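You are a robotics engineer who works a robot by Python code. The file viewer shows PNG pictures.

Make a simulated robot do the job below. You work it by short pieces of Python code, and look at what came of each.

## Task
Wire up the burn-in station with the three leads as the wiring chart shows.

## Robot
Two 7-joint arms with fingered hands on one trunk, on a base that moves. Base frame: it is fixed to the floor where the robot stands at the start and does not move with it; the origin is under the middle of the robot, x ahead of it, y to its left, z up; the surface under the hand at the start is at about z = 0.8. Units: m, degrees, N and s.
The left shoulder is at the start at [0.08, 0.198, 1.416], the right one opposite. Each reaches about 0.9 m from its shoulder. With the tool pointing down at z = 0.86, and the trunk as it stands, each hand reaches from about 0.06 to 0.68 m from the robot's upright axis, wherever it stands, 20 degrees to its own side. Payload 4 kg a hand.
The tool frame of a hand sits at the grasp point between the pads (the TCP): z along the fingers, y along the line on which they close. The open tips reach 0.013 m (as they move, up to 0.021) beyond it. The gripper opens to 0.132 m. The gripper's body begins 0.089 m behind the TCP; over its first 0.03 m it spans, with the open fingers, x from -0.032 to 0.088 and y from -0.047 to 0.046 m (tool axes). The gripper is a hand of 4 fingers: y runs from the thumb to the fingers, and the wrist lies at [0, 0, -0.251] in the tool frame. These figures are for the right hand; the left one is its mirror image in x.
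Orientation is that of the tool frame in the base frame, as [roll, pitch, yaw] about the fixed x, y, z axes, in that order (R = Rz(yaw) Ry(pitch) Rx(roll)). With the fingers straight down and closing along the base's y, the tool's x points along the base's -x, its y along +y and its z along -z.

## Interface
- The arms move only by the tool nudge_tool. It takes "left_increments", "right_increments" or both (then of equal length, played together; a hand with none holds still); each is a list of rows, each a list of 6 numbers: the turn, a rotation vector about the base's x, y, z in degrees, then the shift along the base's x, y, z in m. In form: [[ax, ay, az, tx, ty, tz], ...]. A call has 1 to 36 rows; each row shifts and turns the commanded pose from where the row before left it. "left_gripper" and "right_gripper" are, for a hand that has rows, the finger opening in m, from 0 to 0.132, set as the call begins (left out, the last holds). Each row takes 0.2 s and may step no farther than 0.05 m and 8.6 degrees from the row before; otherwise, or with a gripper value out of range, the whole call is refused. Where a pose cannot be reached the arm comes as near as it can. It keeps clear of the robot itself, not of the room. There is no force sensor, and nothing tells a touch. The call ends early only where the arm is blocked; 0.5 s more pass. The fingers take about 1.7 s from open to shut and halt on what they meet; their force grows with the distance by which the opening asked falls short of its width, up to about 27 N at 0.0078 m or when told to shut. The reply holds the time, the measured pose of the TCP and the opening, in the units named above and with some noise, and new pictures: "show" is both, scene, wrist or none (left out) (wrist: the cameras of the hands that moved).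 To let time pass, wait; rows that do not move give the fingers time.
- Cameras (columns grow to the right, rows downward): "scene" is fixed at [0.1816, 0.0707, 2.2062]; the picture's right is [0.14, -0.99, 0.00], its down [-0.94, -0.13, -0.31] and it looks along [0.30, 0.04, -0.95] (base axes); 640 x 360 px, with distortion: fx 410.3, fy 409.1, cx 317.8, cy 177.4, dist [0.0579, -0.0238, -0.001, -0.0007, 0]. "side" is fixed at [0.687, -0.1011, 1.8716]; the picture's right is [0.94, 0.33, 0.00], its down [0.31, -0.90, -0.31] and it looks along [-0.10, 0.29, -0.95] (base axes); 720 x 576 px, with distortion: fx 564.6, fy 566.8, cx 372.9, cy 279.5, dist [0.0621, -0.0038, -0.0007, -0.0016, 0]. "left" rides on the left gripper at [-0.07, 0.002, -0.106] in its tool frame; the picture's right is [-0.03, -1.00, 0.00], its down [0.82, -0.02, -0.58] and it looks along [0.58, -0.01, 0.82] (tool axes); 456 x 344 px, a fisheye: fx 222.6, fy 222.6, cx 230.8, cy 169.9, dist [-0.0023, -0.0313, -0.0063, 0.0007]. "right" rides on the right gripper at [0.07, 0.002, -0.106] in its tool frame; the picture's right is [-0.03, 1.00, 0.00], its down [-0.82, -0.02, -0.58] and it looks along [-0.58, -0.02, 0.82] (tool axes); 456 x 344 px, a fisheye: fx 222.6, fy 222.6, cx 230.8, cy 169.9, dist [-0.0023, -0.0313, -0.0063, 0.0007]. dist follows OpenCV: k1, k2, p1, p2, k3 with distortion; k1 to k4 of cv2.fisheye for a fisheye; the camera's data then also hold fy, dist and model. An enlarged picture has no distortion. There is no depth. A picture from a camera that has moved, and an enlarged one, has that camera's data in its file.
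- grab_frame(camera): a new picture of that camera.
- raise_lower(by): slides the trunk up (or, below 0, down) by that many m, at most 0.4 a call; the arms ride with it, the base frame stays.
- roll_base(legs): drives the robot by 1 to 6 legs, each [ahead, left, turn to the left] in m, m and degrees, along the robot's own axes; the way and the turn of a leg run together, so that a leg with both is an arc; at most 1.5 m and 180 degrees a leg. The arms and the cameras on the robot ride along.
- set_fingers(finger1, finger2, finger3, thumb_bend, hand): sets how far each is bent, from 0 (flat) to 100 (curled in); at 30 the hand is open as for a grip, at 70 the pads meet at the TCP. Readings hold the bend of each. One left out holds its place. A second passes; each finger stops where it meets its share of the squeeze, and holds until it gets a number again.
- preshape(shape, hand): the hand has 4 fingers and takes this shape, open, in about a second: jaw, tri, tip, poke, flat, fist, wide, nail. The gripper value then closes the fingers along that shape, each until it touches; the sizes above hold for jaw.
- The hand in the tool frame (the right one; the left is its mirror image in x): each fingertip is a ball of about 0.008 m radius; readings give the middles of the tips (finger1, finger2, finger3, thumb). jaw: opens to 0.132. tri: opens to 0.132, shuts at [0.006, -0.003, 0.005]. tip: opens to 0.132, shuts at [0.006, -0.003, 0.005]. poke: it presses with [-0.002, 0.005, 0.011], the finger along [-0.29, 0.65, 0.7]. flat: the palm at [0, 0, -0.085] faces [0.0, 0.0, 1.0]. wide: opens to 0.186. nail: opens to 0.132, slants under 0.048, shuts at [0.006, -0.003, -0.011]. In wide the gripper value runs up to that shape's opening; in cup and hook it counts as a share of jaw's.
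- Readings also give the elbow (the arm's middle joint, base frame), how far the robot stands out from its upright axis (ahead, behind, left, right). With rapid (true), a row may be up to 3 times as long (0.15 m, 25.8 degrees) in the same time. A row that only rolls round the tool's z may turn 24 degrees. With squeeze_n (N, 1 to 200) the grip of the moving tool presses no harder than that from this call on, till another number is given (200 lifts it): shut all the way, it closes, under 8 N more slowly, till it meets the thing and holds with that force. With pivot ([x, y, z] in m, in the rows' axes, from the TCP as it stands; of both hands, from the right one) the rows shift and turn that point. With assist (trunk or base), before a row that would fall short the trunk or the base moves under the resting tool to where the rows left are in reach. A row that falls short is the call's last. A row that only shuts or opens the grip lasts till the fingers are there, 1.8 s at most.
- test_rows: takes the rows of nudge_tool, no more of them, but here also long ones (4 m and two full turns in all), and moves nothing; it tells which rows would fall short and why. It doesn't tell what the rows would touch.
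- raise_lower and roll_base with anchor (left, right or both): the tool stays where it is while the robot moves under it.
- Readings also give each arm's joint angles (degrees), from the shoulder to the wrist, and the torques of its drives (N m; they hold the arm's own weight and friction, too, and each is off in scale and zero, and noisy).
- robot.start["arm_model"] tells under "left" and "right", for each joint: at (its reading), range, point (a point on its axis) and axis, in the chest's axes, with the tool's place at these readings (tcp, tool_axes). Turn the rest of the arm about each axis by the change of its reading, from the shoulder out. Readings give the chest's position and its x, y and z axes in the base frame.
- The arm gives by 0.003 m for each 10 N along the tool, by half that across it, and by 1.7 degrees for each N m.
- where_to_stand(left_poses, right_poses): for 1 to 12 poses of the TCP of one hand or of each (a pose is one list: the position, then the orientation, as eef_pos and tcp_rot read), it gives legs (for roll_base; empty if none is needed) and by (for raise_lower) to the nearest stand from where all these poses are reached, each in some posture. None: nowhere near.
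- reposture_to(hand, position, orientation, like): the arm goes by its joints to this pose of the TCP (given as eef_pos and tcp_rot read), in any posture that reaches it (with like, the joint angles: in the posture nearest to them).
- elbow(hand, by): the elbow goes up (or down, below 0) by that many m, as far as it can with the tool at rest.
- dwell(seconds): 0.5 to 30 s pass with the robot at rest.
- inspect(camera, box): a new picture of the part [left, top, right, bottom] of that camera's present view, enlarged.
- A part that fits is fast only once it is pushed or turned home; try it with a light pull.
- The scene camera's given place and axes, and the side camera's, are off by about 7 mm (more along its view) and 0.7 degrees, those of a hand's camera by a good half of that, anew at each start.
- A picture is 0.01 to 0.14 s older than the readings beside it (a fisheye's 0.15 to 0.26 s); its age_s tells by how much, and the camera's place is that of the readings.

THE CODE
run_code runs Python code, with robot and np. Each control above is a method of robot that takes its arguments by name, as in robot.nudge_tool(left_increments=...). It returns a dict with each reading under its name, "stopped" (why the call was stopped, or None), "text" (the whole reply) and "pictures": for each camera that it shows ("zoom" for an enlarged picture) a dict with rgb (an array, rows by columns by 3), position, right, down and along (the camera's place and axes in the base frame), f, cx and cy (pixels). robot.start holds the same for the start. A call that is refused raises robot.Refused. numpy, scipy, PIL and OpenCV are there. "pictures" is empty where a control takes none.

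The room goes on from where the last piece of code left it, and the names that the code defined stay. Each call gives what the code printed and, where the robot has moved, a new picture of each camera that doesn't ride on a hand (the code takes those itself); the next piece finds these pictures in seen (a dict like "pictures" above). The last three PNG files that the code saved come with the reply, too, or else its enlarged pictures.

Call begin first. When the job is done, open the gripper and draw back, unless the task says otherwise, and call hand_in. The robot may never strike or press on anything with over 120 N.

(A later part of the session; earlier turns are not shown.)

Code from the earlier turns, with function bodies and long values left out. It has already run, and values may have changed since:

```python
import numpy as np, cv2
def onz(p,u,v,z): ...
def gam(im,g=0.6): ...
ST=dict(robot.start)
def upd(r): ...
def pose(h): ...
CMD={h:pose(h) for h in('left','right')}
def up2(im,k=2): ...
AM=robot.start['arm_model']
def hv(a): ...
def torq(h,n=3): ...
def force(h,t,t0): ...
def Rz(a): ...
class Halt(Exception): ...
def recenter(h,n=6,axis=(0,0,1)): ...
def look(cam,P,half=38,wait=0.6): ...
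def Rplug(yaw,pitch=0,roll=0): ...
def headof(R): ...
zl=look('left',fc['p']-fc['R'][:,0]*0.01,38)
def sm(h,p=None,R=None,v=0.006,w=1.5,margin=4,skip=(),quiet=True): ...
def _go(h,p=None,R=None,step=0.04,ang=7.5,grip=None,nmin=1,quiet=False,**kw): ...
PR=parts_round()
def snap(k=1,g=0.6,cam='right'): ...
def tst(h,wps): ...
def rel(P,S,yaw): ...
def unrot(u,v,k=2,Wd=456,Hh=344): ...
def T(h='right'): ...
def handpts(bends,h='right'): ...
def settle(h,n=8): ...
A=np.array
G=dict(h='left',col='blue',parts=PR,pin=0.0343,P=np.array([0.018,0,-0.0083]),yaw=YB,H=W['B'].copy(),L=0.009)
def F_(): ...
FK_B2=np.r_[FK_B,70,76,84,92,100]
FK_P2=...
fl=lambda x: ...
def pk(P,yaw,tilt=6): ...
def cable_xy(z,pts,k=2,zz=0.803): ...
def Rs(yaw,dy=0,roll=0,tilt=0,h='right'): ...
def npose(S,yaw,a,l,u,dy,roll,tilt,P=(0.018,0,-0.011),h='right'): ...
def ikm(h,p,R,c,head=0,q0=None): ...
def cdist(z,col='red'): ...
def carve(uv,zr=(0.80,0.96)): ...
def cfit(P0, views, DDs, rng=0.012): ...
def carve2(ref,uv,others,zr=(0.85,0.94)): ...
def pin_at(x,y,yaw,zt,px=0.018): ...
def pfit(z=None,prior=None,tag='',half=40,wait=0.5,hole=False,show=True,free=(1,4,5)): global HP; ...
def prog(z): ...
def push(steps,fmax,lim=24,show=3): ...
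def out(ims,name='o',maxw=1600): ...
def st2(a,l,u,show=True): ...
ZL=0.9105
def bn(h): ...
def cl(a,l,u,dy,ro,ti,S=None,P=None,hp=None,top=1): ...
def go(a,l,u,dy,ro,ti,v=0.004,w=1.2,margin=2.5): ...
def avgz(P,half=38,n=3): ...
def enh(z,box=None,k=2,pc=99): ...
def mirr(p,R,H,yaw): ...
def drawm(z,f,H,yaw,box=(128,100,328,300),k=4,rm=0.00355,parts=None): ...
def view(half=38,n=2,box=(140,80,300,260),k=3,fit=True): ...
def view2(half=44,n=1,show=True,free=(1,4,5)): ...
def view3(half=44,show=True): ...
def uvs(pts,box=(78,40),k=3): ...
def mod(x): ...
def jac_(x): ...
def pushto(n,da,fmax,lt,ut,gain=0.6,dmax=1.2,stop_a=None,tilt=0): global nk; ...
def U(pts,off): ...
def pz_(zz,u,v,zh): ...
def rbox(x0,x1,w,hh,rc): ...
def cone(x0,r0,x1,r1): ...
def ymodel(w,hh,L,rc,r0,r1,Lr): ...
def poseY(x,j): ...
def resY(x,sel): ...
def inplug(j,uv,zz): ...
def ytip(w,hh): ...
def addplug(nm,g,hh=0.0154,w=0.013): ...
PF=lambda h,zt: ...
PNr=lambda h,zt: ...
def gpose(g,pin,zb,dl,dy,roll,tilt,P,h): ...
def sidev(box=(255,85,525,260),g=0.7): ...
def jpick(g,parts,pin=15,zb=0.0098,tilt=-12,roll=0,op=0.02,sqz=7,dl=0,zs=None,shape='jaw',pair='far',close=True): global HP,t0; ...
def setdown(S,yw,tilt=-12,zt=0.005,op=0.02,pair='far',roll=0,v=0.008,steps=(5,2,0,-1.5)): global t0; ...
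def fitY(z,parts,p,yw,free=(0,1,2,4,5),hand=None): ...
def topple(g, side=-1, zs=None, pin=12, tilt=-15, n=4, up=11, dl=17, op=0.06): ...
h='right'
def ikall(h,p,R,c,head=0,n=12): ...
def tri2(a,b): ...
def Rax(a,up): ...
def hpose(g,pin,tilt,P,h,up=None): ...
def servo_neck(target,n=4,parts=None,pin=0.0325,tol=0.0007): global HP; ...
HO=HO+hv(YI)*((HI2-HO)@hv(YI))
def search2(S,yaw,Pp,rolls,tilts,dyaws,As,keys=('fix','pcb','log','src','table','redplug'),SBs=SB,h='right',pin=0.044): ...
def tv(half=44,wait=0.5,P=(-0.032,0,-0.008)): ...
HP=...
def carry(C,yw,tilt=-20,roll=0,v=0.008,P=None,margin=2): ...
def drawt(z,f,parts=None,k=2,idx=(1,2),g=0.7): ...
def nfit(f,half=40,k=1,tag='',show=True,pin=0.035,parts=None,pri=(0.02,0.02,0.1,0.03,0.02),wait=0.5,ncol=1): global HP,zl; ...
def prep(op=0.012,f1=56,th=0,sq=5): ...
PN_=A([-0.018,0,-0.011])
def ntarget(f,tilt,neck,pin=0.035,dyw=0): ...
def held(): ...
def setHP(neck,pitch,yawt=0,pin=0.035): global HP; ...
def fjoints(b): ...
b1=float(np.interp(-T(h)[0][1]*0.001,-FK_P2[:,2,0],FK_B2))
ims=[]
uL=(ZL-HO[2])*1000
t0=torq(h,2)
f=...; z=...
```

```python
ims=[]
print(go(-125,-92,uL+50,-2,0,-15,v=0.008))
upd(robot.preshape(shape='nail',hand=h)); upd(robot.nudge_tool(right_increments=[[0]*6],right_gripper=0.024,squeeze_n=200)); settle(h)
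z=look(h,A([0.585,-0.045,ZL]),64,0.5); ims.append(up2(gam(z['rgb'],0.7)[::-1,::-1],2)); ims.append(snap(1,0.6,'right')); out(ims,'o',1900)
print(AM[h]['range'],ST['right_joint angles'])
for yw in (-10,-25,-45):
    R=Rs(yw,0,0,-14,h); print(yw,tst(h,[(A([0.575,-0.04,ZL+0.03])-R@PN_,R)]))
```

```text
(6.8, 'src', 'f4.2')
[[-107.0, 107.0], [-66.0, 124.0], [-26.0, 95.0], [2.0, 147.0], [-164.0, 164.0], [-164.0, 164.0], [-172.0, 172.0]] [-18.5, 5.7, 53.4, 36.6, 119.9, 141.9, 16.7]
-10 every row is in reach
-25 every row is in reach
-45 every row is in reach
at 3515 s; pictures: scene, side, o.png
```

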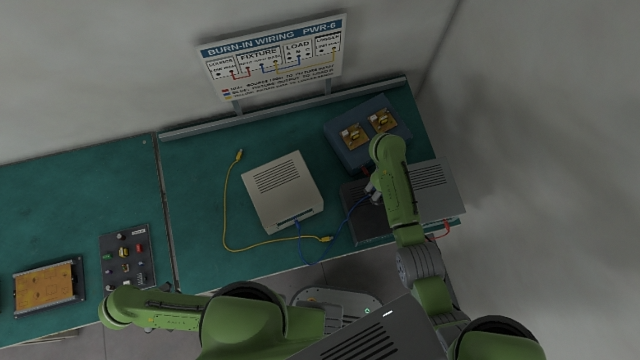

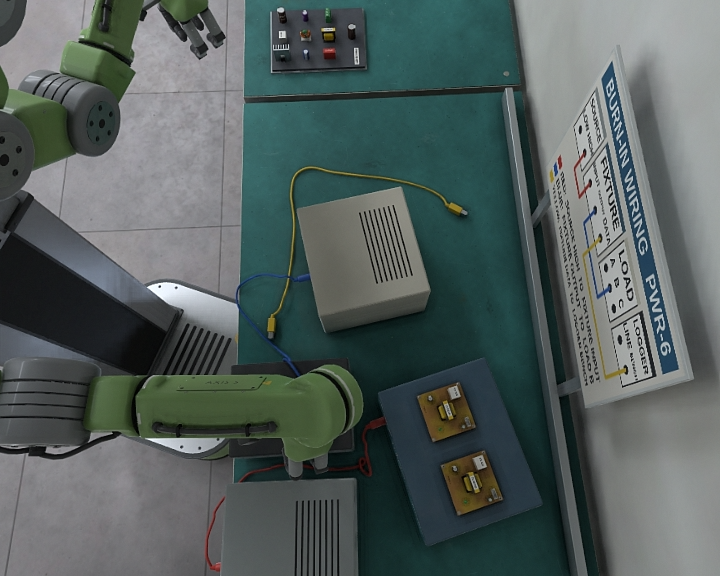

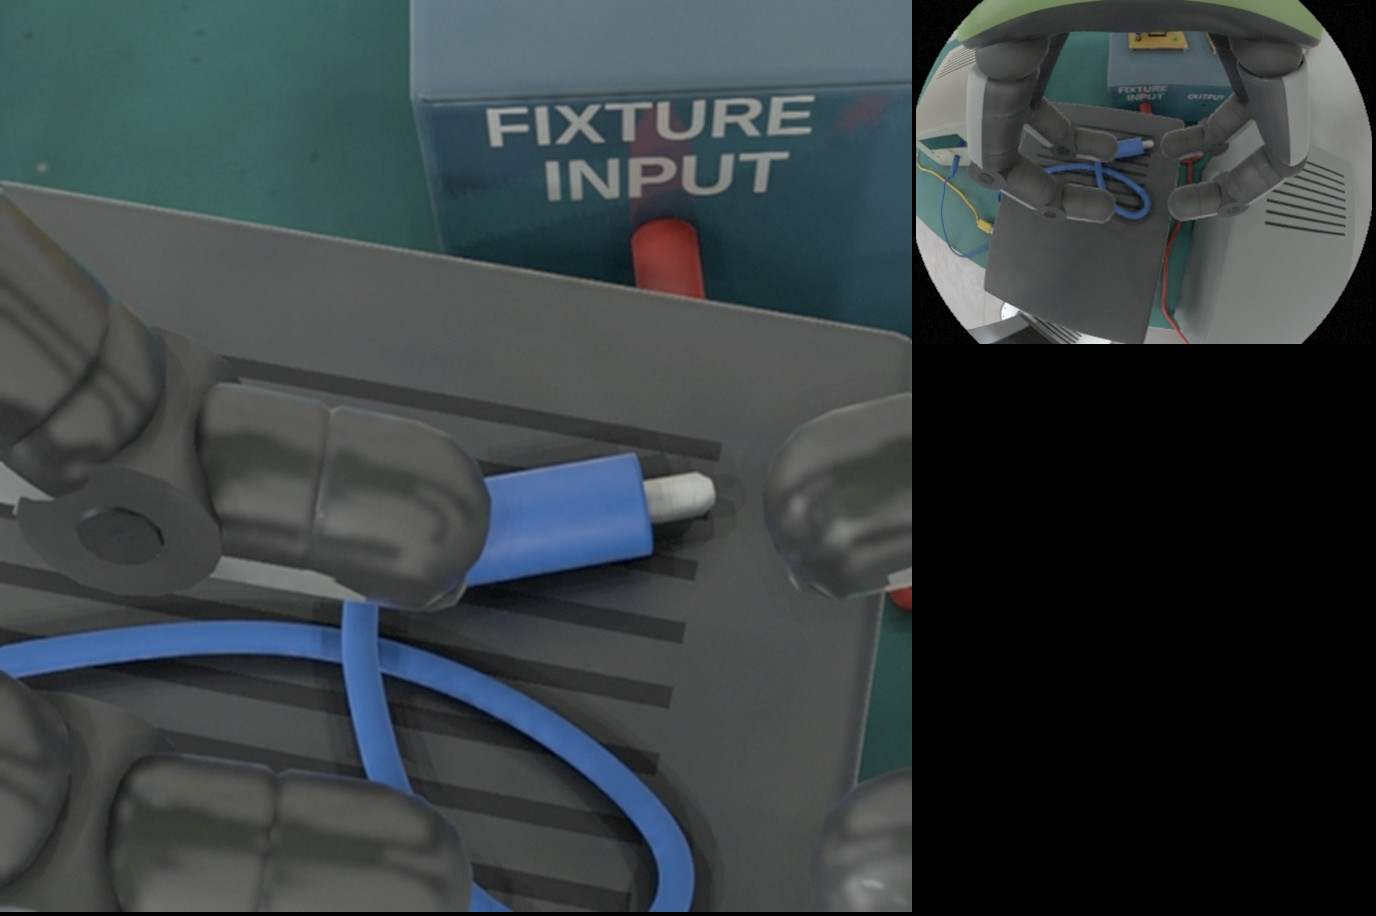

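```python
ims=[]
a_=onz(z,*unrot(714,492,2,456,456),ZL+0.0065); b_=onz(z,*unrot(480,530,2,456,456),ZL+0.0065); yw=np.degrees(np.arctan2(*(a_-b_)[[1,0]])); print(a_,yw)
g=dict(p=a_-hv(yw)*0.009,R=Rplug(yw))
R=Rs(yw,0,0,-14,h); C=g['p']-hv(yw)*0.015; C[2]=ZL+0.045
sm(h,C-R@PN_,R,v=0.008,w=4,margin=3)
f=nfit(g,pin=0.015,half=56); print(f['p']); f['p'][2]=ZL+0.0065; f['R']=Rplug(headof(f['R'])[0])
try:
    r=jpick(f,PR,pin=15,zb=0.0085,tilt=-14,op=0.022,sqz=5,zs=ZL,shape='nail',close=False)
except Halt as e: print('HALT',e)
f=nfit(f,pin=0.015,half=56); print(np.round(force(h,torq(h,1),t0),1),T(h))
ims.append(snap(1,0.6,'right')); out(ims,'o',1900)
```

```text
[ 0.5982 -0.0723  0.917 ] -46.04768366941018
 neck in tool [-26.9  -0.   26.7] pitch in tool 15.7 yaw 0.6 world [-45.5   1.7] 286 0.11 [[20.3, -11.0], [-20.6, -10.5]]
[ 0.5918 -0.0654  0.9172]
recenter [-0.3 -0.2  0.9] [-0.26 -0.09  0.16] sd [0.4 0.6 0.4]
[ 0.5926 -0.0647  0.9171] [-44.9   0.3] 495 0.1
[-1.5 -0.8 -0.2]
  in tool: front mm [-32.45  -0.6  -12.96] axis [-0.968 -0.006 -0.252] pitch(up+) 14.6 n 426 rms 0.10
 neck in tool [-17.9  -0.5  -9.2] pitch in tool 13.6 yaw -0.5 world [-45.4  -0.4] 351 0.1 [[18.9, -10.8], [-18.7, -11.1]]
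[-2.8 -1.7 -0.5] [[18.9, 19.7, -10.8], [-18.1, 18.9, -10.8], [-18.2, -18.7, -11.1], [18.0, -19.4, -10.7]]
at 3531 s; pictures: scene, side, o.png
```

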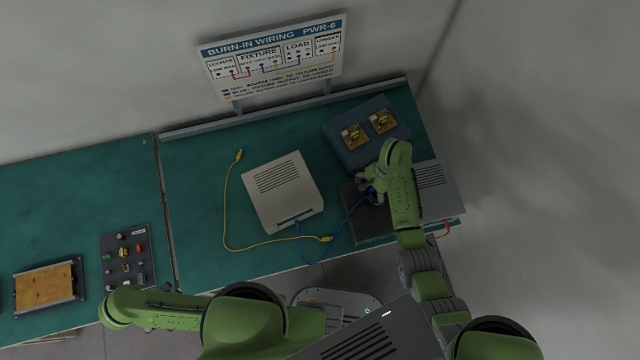

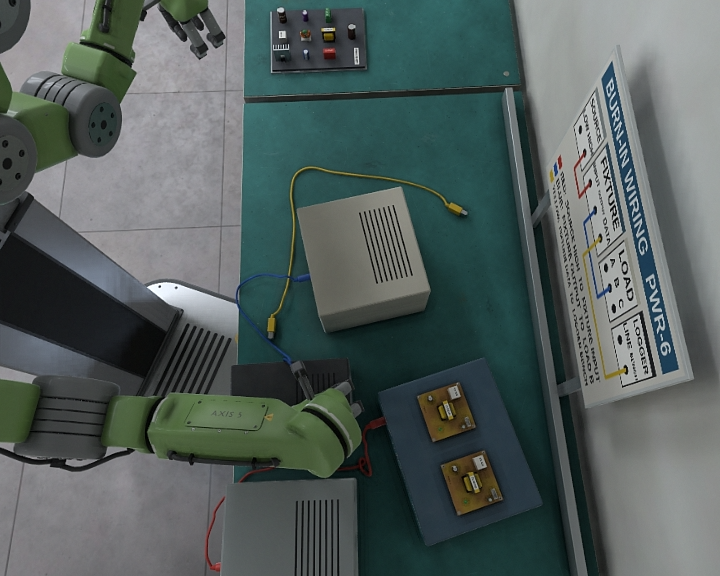

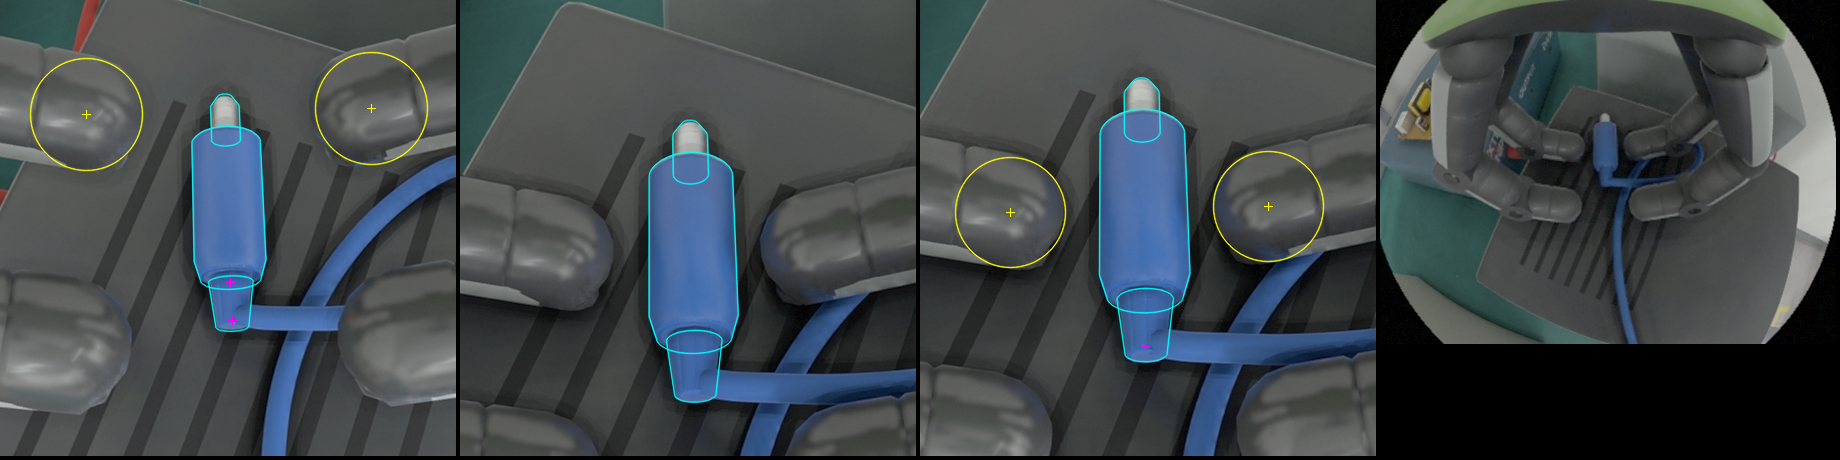

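```python
ims=[]
upd(robot.nudge_tool(right_increments=[[0]*6],right_gripper=0.0,squeeze_n=5)); print(settle(h)); f=nfit(f,pin=0.015,tag='shut',show=False)
p0,R0=CMD[h]; sm(h,p0+[0,0,0.009],v=0.003,margin=-5); f=nfit(held(),pin=0.015,tag='up',half=56)
HPb=HP; PS=HP[0]-HP[1][:,0]*0.0345; St=CMD[h][0]+CMD[h][1]@PS; print(St)
for yw in (-20,5,30):
    carry(St+hv(202)*0.004*(yw+45)/25,yw,tilt=-14-(yw+45)/75*8,P=PS,v=0.005)
z=tv(72,0.5,P=(-0.010,0,-0.008)); ims.append(drawt(z,held(),k=2)); ims.append(snap(1,0.6,'right')); print(T(h))
out(ims,'o',1900)
```

```text
[[18.7, 5.7, -9.2], [-17.9, 12.2, -11.4], [-18.2, -12.8, -12.2], [18.6, -6.6, -10.6]]
shut neck in tool [-17.8  -0.1  -9.7] pitch in tool 12.0 yaw -2.1 world [-47.  -2.] 289 0.14 [[12.2, -11.4], [-12.8, -12.2]]
up neck in tool [-17.8  -0.1  -9.7] pitch in tool 12.3 yaw -2.0 world [-46.8  -1.7] 197 0.14 [[12.2, -11.4], [-12.8, -12.2]]
[ 0.5682 -0.0396  0.9273]
[[18.7, 5.7, -9.2], [-17.9, 12.2, -11.4], [-18.2, -12.8, -12.2], [18.6, -6.6, -10.6]]
at 3549 s; pictures: scene, side, o.png
```

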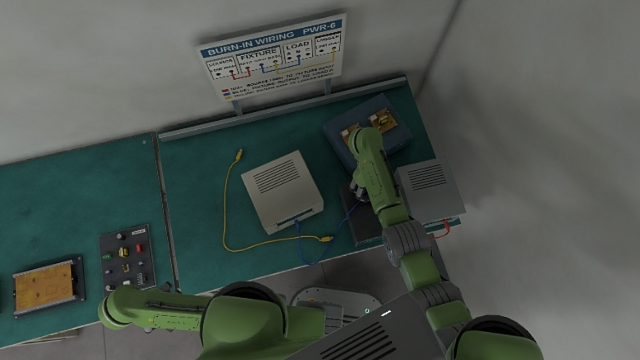

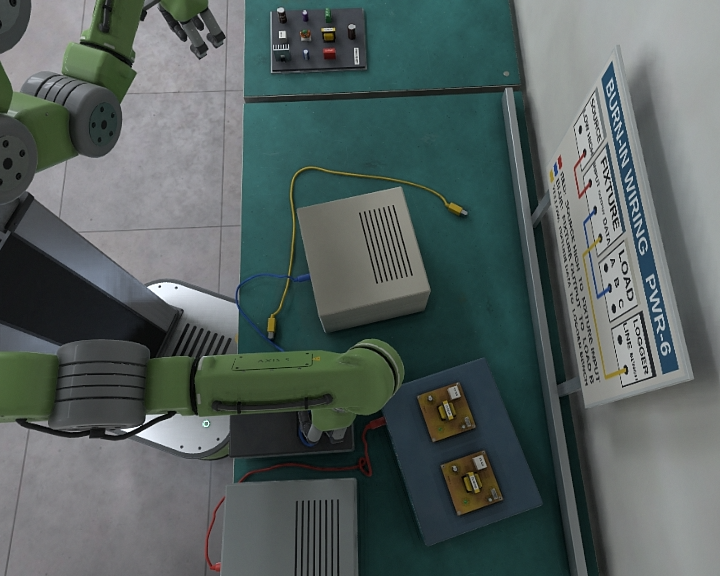

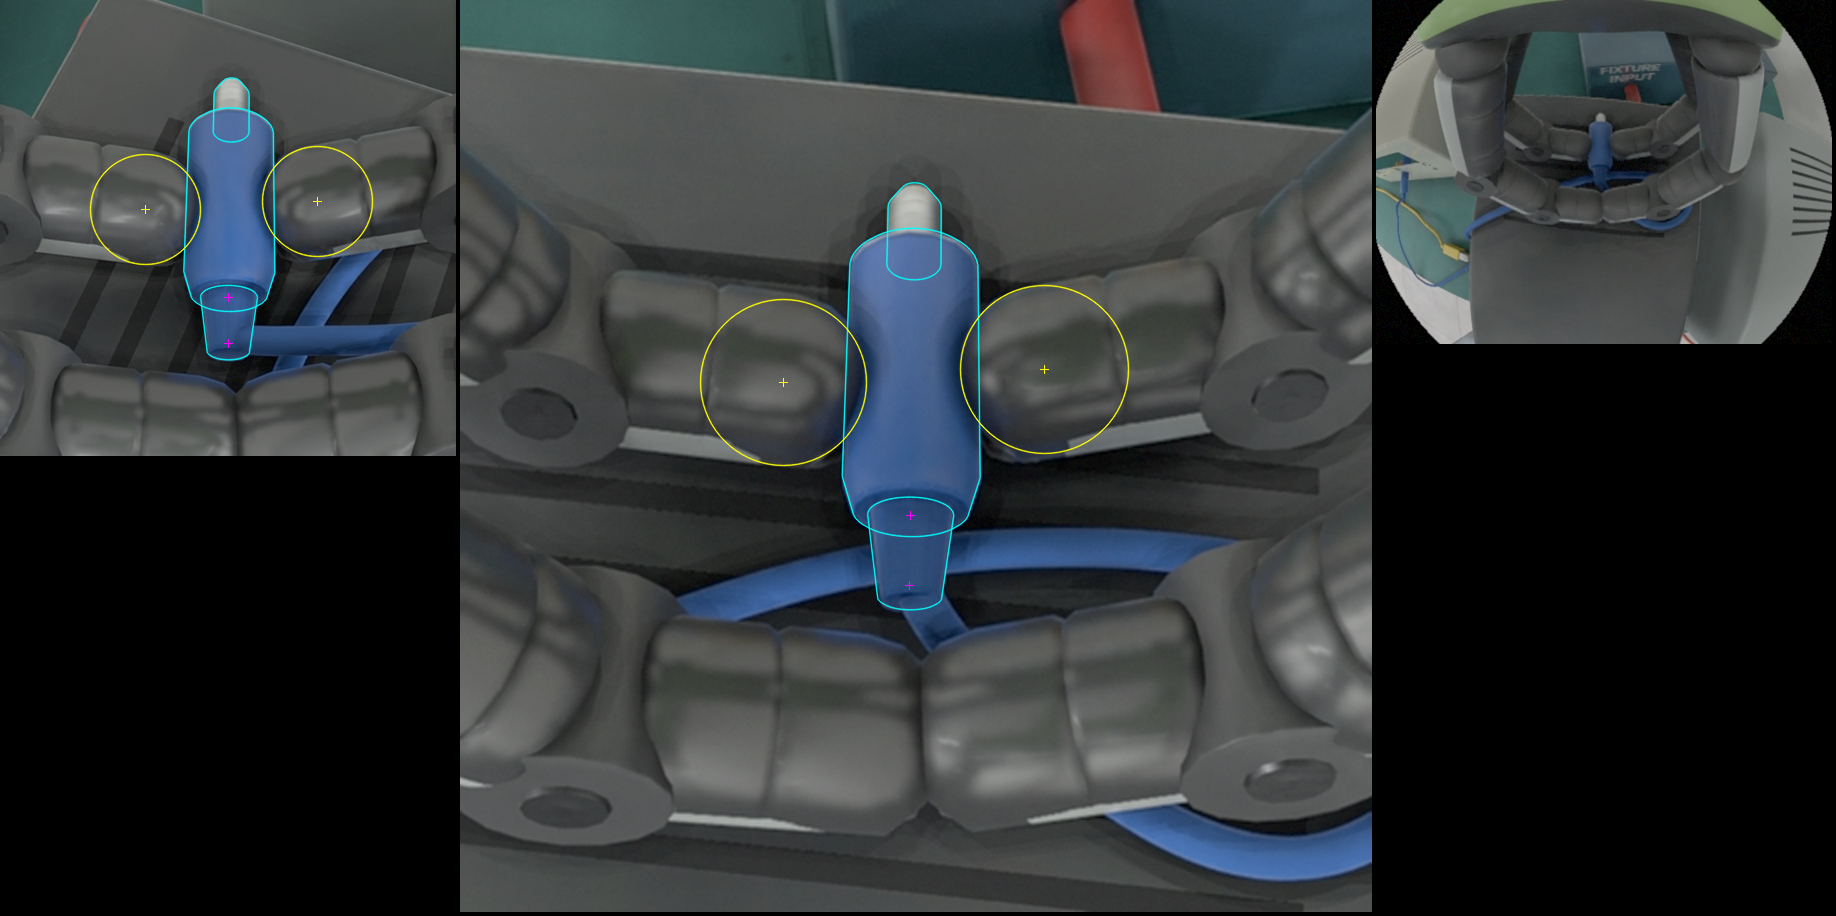

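```python
ims=[]
CA=onz(z,*unrot(452,558,2,456,456),ZL+0.0023); fq=held(); print(rel(CA,fq['p'],28),headof(fq['R']))
d=-0.024-(CA-fq['p'])@hv(28); print(d)
p0,R0=CMD[h]; C=p0+R0@(HP[0]-HP[1][:,0]*0.015); C=C-hv(28)*d; C[2]=ZL+0.0135
carry(C,30,tilt=-23,P=HP[0]-HP[1][:,0]*0.015,v=0.003,margin=-2); t0=torq(h,1)
z=tv(56,0.5,P=(-0.012,0,-0.008)); ims.append(drawt(z,held(),k=2)); print(headof(held()['R']))
out(ims,'o',1900)
```

```text
[-28.69   0.28  -8.72] (np.float64(28.010055812898194), np.float64(-9.705401705902705))
0.0046915866547116054
(np.float64(28.00379478247829), np.float64(-10.70479677607442))
at 3552 s; pictures: scene, side, o.png
```

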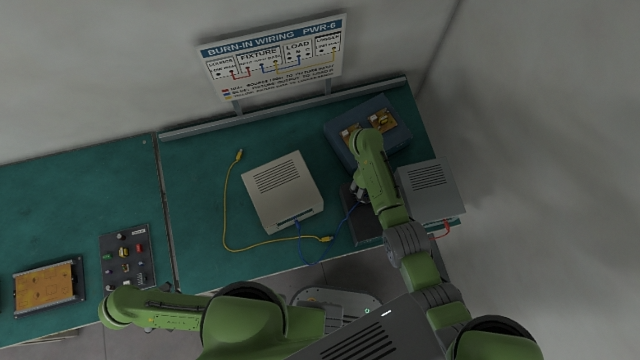

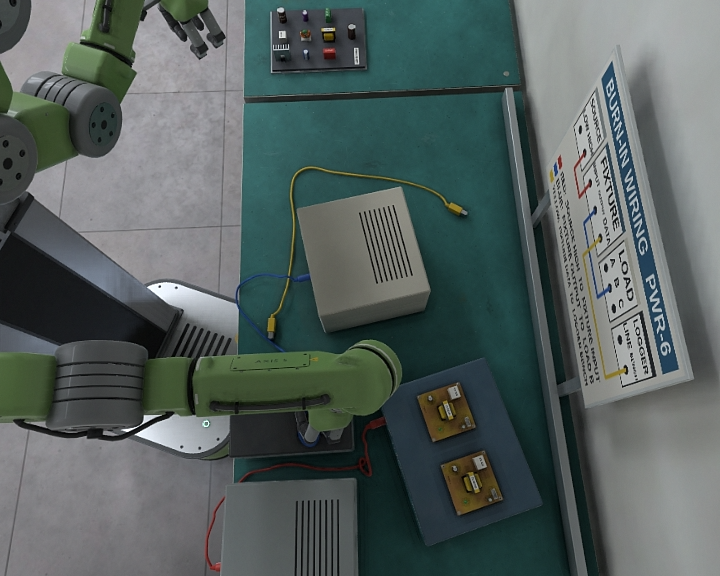

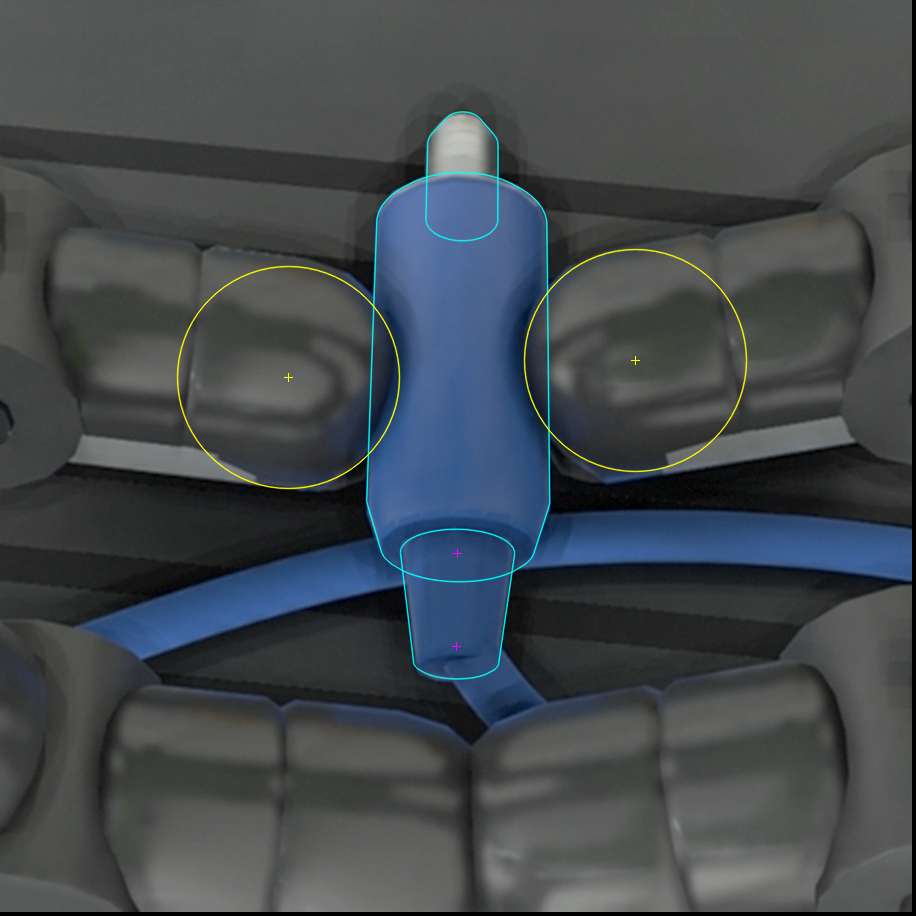

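```python
ims=[]
CA=onz(z,*unrot(456,550,2,456,456),ZL+0.0023); fq=held(); print(rel(CA,fq['p'],28))
p0,R0=CMD[h]; _go(h,p0-hv(28)*0.0012,R0,nmin=2,quiet=True)
for i in range(4):
    p0,R0=CMD[h]; _go(h,p0+[0,0,-0.0013],R0,nmin=2,quiet=True); F=force(h,torq(h,1),t0); print(np.round(F,1),np.round((pose(h)[0]-CMD[h][0])*1000,1))
    if F[2]<-1.8: break
upd(robot.nudge_tool(right_increments=[[0]*6],right_gripper=0.018)); print(settle(h))
f=nfit(held(),pin=0.015,half=56,k=2); print(f['p'])
out(ims,'o',1900)
```

```text
[-23.98  -0.04  -8.41]
[-0.5  0.   0.2] [-0.7  1.8  0.1]
[-0.6 -0.2  0.5] [-0.5  2.6 -0.9]
[ 0.2  0.2 -0.5] [ 0.5  1.6 -0.3]
[-0.3  0.  -0.1] [-0.3  2.7  0.1]
[[17.7, 17.3, -11.1], [-17.4, 17.2, -10.8], [-17.7, -16.8, -10.3], [17.5, -17.3, -11.0]]
 neck in tool [-18.9   3.   -8.3] pitch in tool 20.1 yaw -6.8 world [23.6 -2.8] 287 0.09 [[17.2, -10.8], [-16.8, -10.3]]
[ 0.5815 -0.0289  0.9164]
at 3561 s; pictures: scene, side, o.png
```

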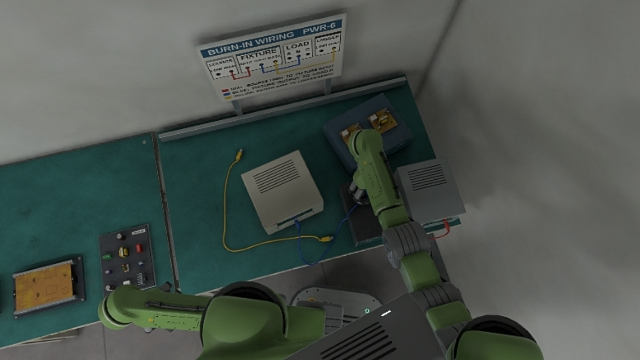

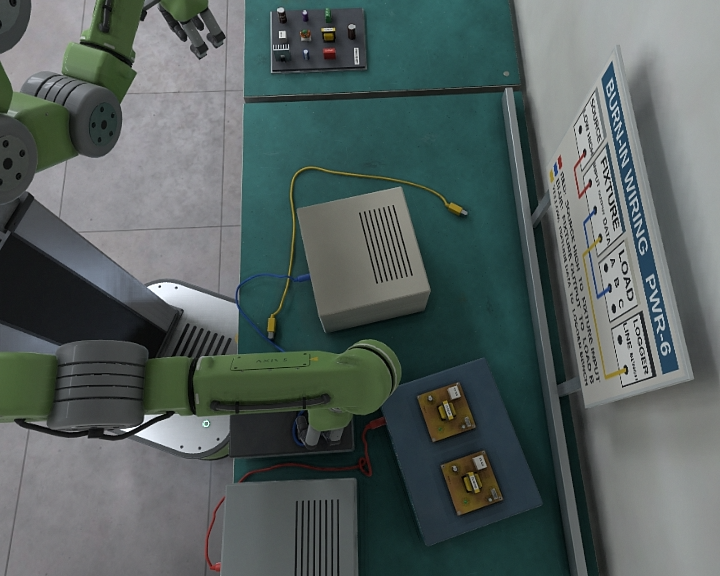

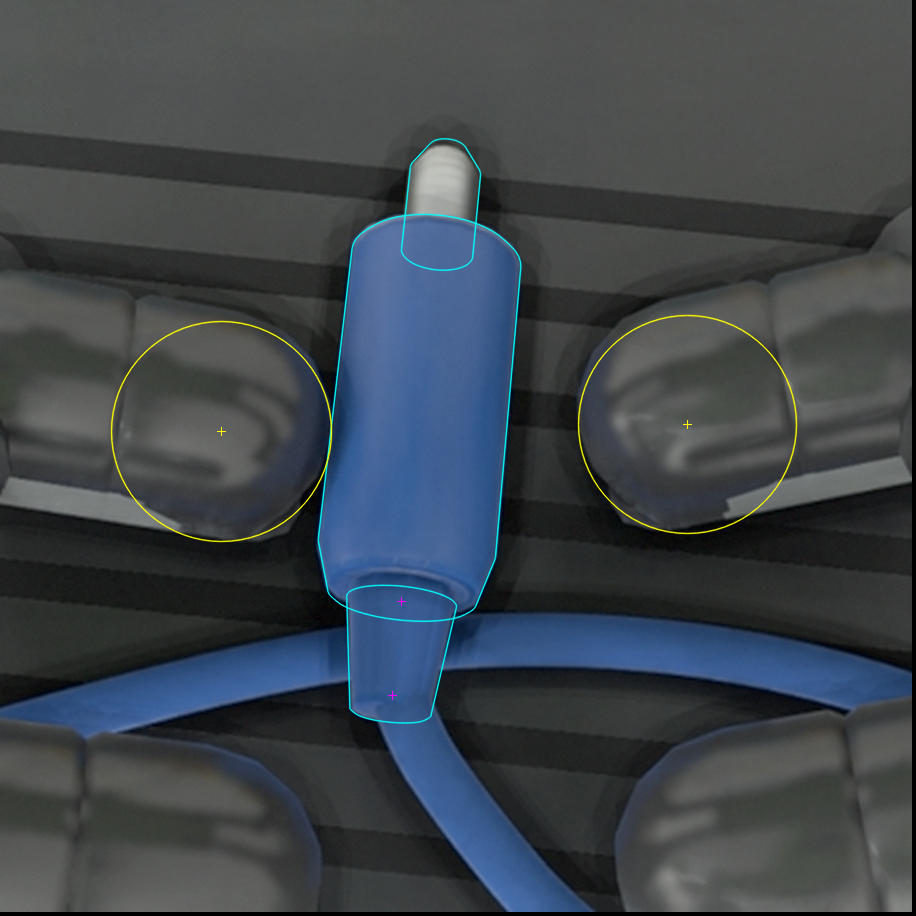

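```python
ims=[]
p0,R0=CMD[h]; _go(h,p0+[0,0,0.003],R0,nmin=2,quiet=True); upd(robot.nudge_tool(right_increments=[[0]*6],right_gripper=0.024)); settle(h); f=nfit(f,pin=0.011,half=56,show=False)
p,R=ntarget(f,-18,(-0.0182,0.0,-0.0085),pin=0.011); _go(h,p+[0,0,0.002],R,nmin=4,quiet=True); f=nfit(f,pin=0.011,half=56,show=False)
p,R=ntarget(f,-18,(-0.0182,0.0,-0.0088),pin=0.011); _go(h,p,R,nmin=2,quiet=True); f=nfit(f,pin=0.011,half=56)
upd(robot.nudge_tool(right_increments=[[0]*6],right_gripper=0.0,squeeze_n=5)); print(settle(h)); f=nfit(f,pin=0.011,tag='shut',show=False)
p0,R0=CMD[h]; sm(h,p0+[0,0,0.009],v=0.003,margin=-5); f=nfit(held(),pin=0.011,tag='up',half=56,k=2)
out(ims,'o',1900)
```

```text
neck in tool [-23.9   4.9  -7.5] pitch in tool 22.0 yaw -7.8 world [22.7 -0.8] 291 0.09 [[19.8, -10.5], [-19.4, -11.1]]
 neck in tool [-19.9   0.1  -6.5] pitch in tool 15.6 yaw 0.0 world [22.7 -2.4] 347 0.1 [[19.8, -10.5], [-19.4, -11.1]]
 neck in tool [-18.    0.   -8.5] pitch in tool 15.9 yaw -0.1 world [22.7 -2.1] 351 0.1 [[19.8, -10.5], [-19.4, -11.1]]
[[18.8, 4.7, -11.6], [-18.6, 10.7, -10.8], [-18.2, -13.3, -11.1], [17.7, -8.2, -11.9]]
shut neck in tool [-18.2  -0.3  -9.1] pitch in tool 13.3 yaw -0.5 world [22.2 -4.7] 307 0.17 [[10.7, -10.8], [-13.3, -11.1]]
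up neck in tool [-18.2  -0.3  -9. ] pitch in tool 14.5 yaw -0.5 world [22.2 -3.5] 200 0.14 [[10.7, -10.8], [-13.3, -11.1]]
at 3573 s; pictures: scene, side, o.png
```

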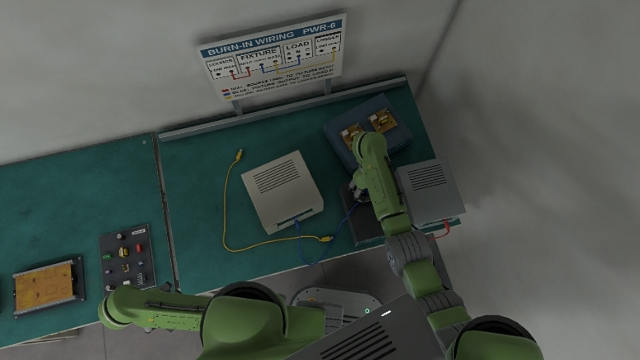

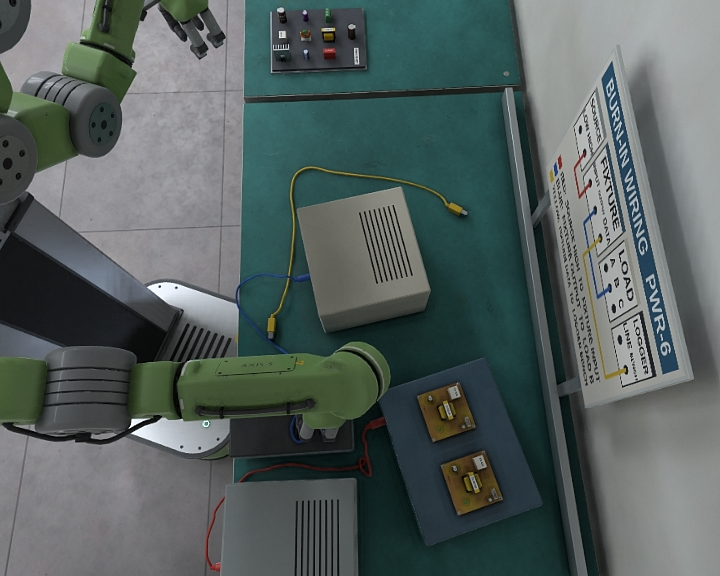

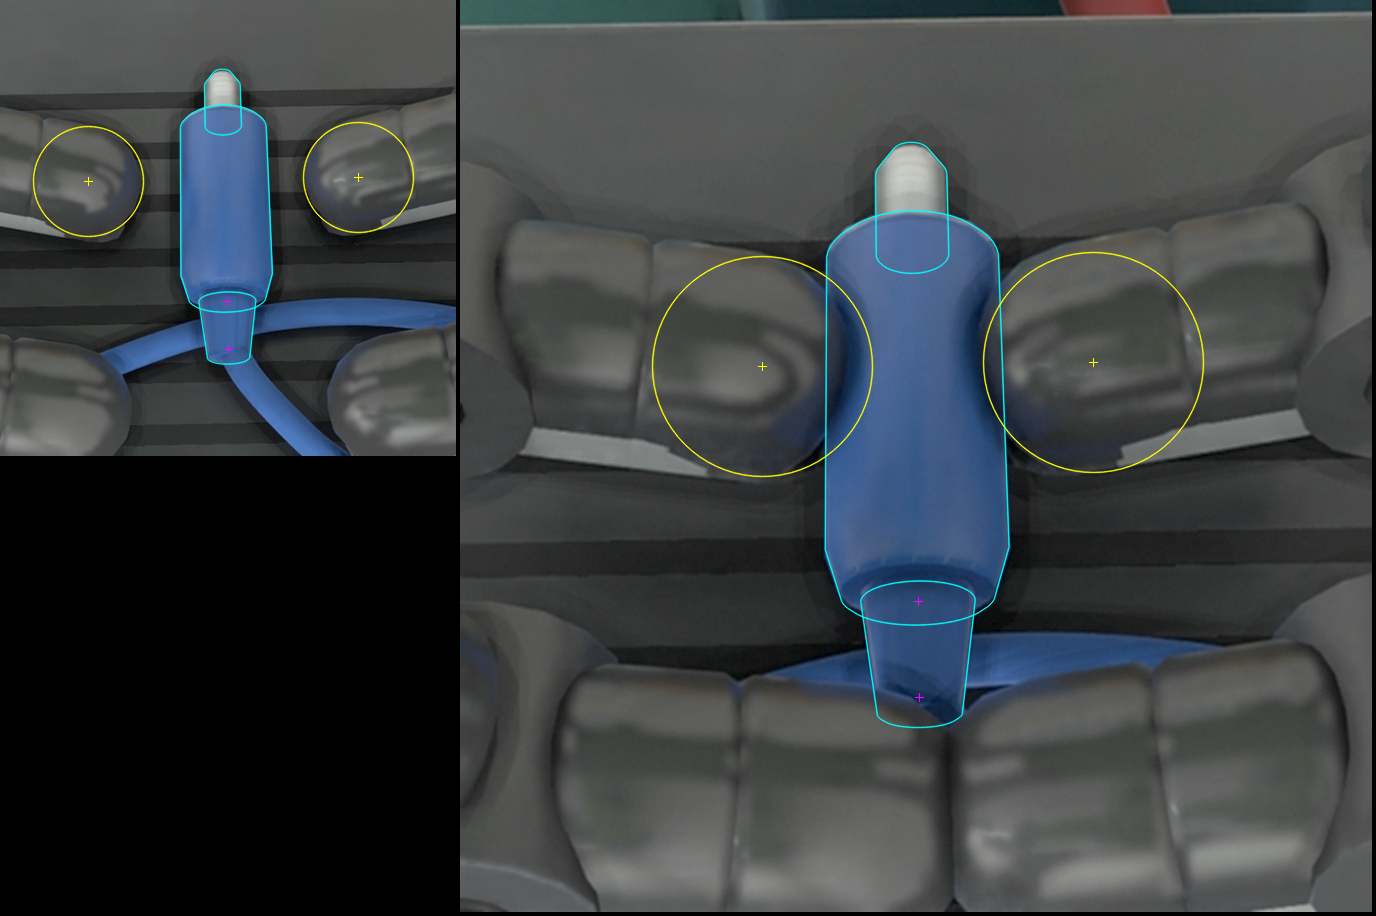

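```python
ims=[]
CA=onz(zl,*unrot(455,668,2,456,456),ZL+0.0023); fq=held(); print(rel(CA,fq['p'],22))
P11=HP[0]-HP[1][:,0]*0.011
C=CA+hv(28)*0.0085; C[2]=ZL+0.0150
carry(C,29,tilt=-26.5,P=P11,v=0.003,margin=-2); recenter(h,2); t0=torq(h,1)
z=tv(56,0.5,P=(-0.012,0,-0.008)); ims.append(drawt(z,held(),k=2)); print(headof(held()['R']))
out(ims,'o',1900)
```

```text
[-29.06   0.02 -12.77]
recenter [-0.2  2.7  0.7] [ 0.24  0.02 -0.46] sd [0.5 0.5 0.5]
(np.float64(28.46078750485781), np.float64(-11.954755639645692))
at 3578 s; pictures: scene, side, o.png
```

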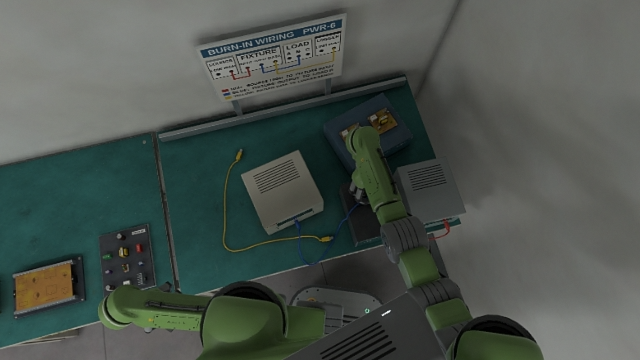

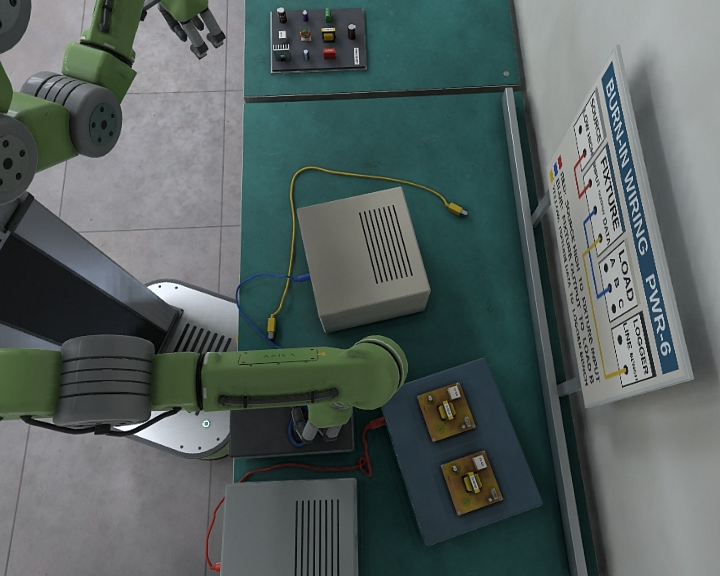

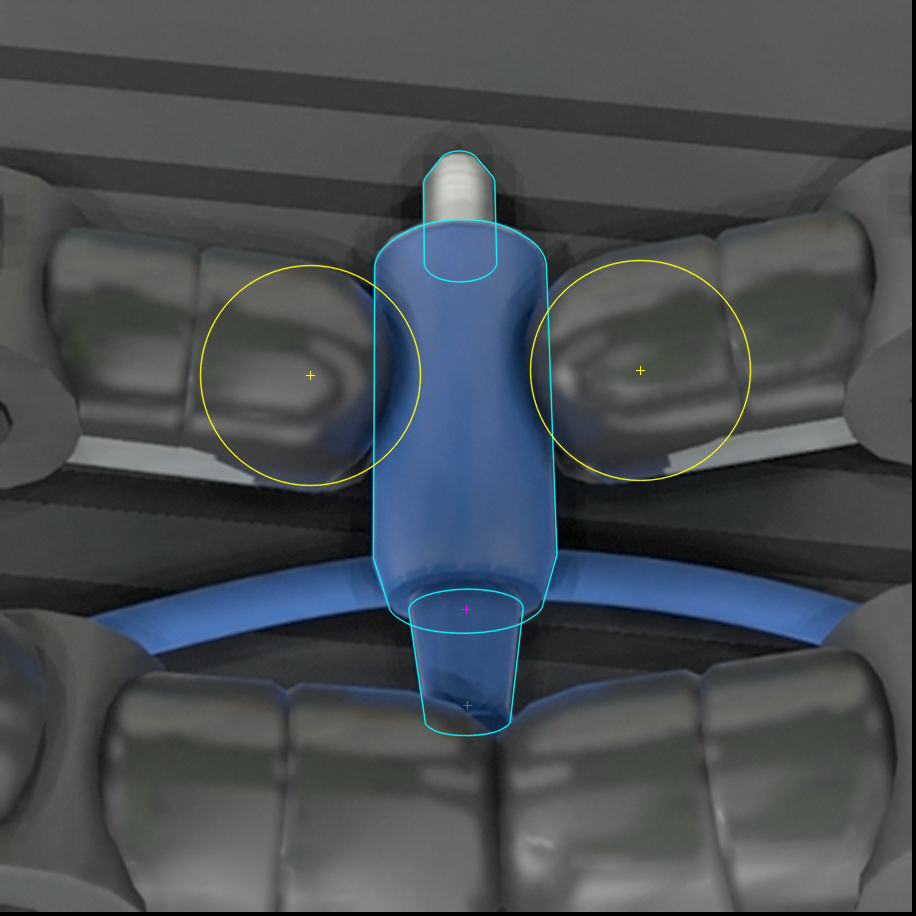

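```python
ims=[]
CA=onz(z,*unrot(465,575,2,456,456),ZL+0.0023); fq=held(); print(rel(CA,fq['p'],28.5),fq['p'][2]-ZL)
p0,R0=CMD[h]; sm(h,p0-hv(28.5)*0.0055+[0,0,-0.002],v=0.002,margin=-3)
z=tv(56,0.5,P=(-0.012,0,-0.008)); ims.append(drawt(z,held(),k=1))
p0,R0=CMD[h]; sm(h,p0+[0,0,-0.0035],v=0.001,margin=-3); print(held()['p'][2]-ZL,np.round(force(h,torq(h,1),t0),1))
z=tv(56,0.5,P=(-0.012,0,-0.008)); ims.append(drawt(z,held(),k=1))
upd(robot.nudge_tool(right_increments=[[0]*6],right_gripper=0.016)); print(settle(h))
f=nfit(held(),pin=0.011,half=56,k=2); print(f['p'])
out(ims,'o',1900)
```

```text
[-22.31   0.21 -10.42] 0.012721468590441543
0.007221468590441593 [-0.3 -0.4  0.1]
[[17.7, 15.1, -9.8], [-17.8, 16.3, -10.7], [-17.6, -16.0, -11.4], [18.4, -15.7, -10.0]]
 neck in tool [-18.6   1.9  -8.8] pitch in tool 11.9 yaw -6.5 world [ 22.4 -14.4] 255 0.13 [[16.3, -10.7], [-16.0, -11.4]]
[ 0.5665 -0.0303  0.9169]
at 3587 s; pictures: scene, side, o.png
```

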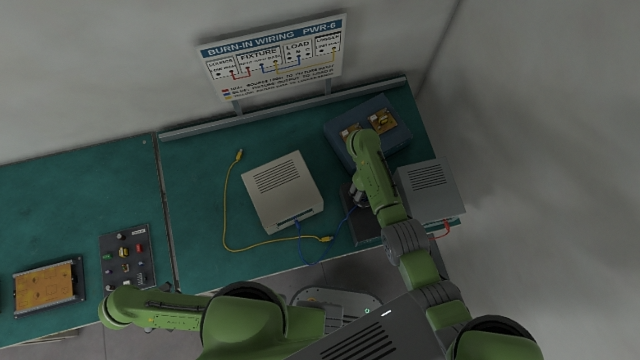

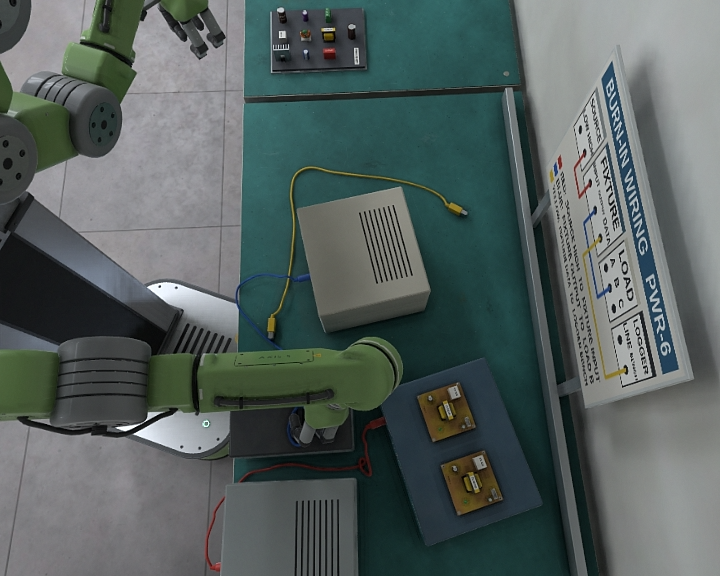

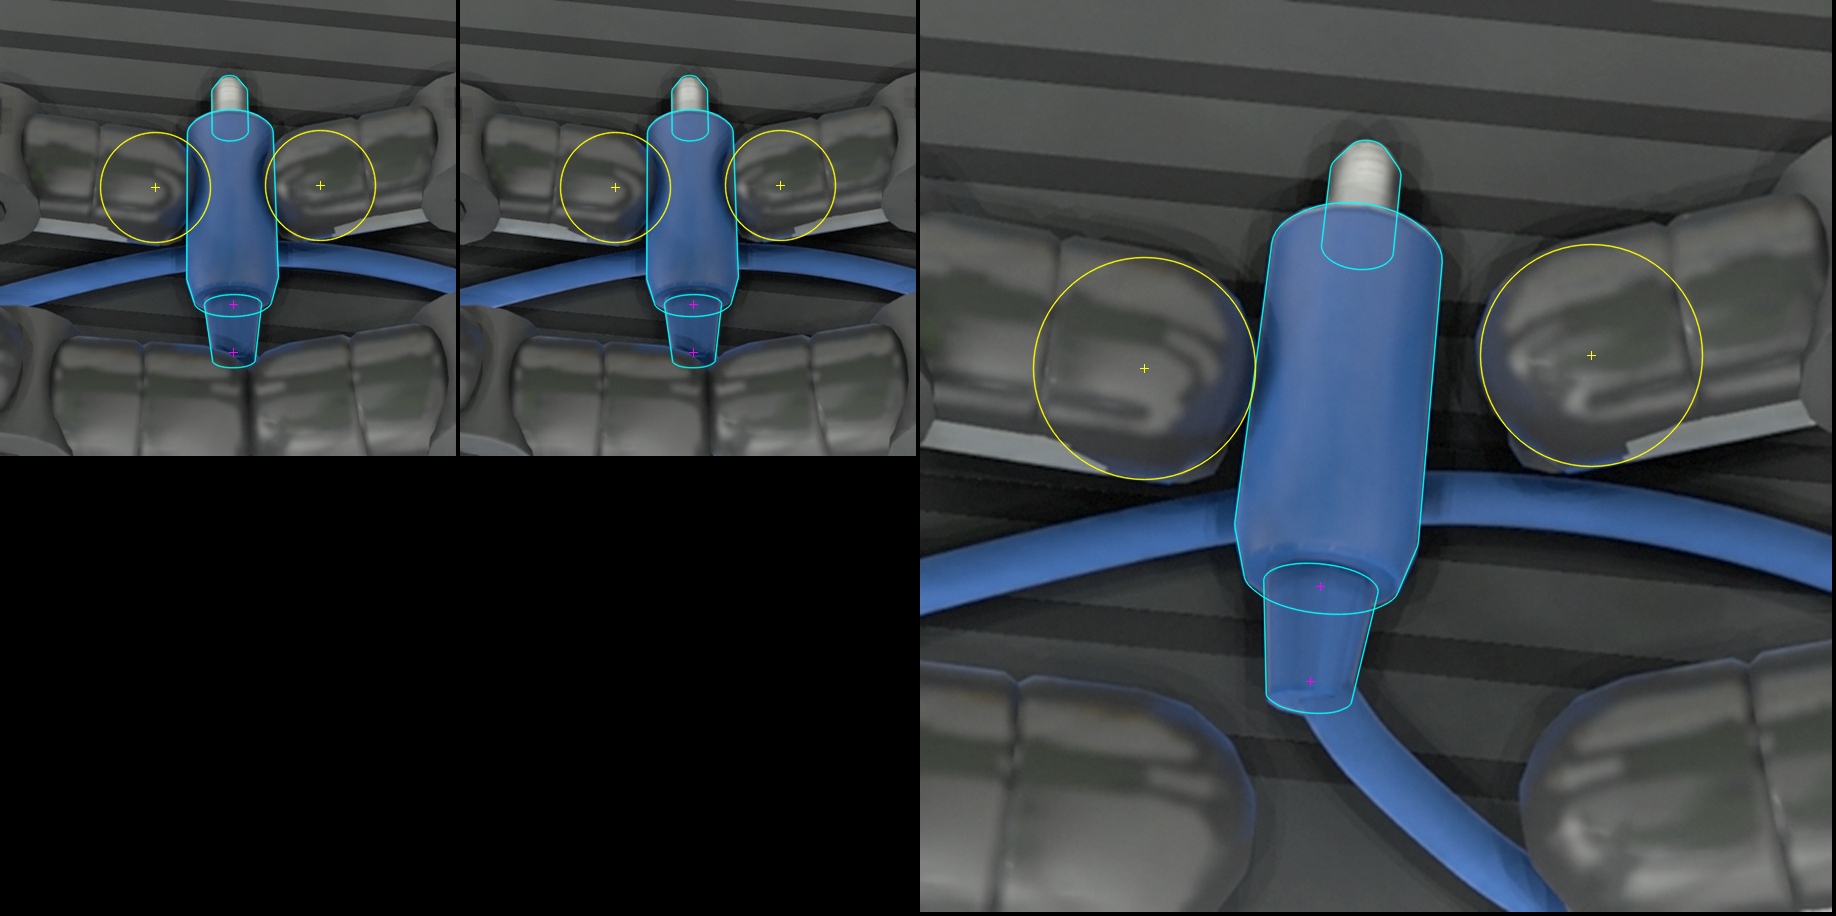

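```python
ims=[]
for op in (0.023,0.034):
    upd(robot.nudge_tool(right_increments=[[0]*6],right_gripper=op)); settle(h); f=nfit(f,pin=0.011,half=56,k=1); print(f['p'])
sm(h,CMD[h][0]+[0,0,0.03],v=0.005,margin=-5); f=nfit(f,pin=0.011,half=56,k=1); print(f['p'])
out(ims,'o',1900)
```

```text
neck in tool [-19.3   4.   -8.2] pitch in tool 14.6 yaw -9.9 world [ 19.2 -11.5] 271 0.12 [[19.4, -10.3], [-18.9, -10.7]]
[ 0.5662 -0.0288  0.9166]
 neck in tool [-19.1   4.   -8.3] pitch in tool 15.4 yaw -10.1 world [ 19.1 -10.7] 312 0.13 [[24.5, -10.2], [-25.4, -12.4]]
[ 0.5661 -0.0288  0.9169]
 neck in tool [-32.6   3.6  18.5] pitch in tool 17.1 yaw -10.3 world [19. -9.] 254 0.12 [[24.5, -10.2], [-25.4, -12.4]]
[ 0.5664 -0.0291  0.9173]
at 3595 s; pictures: scene, side, o.png
```

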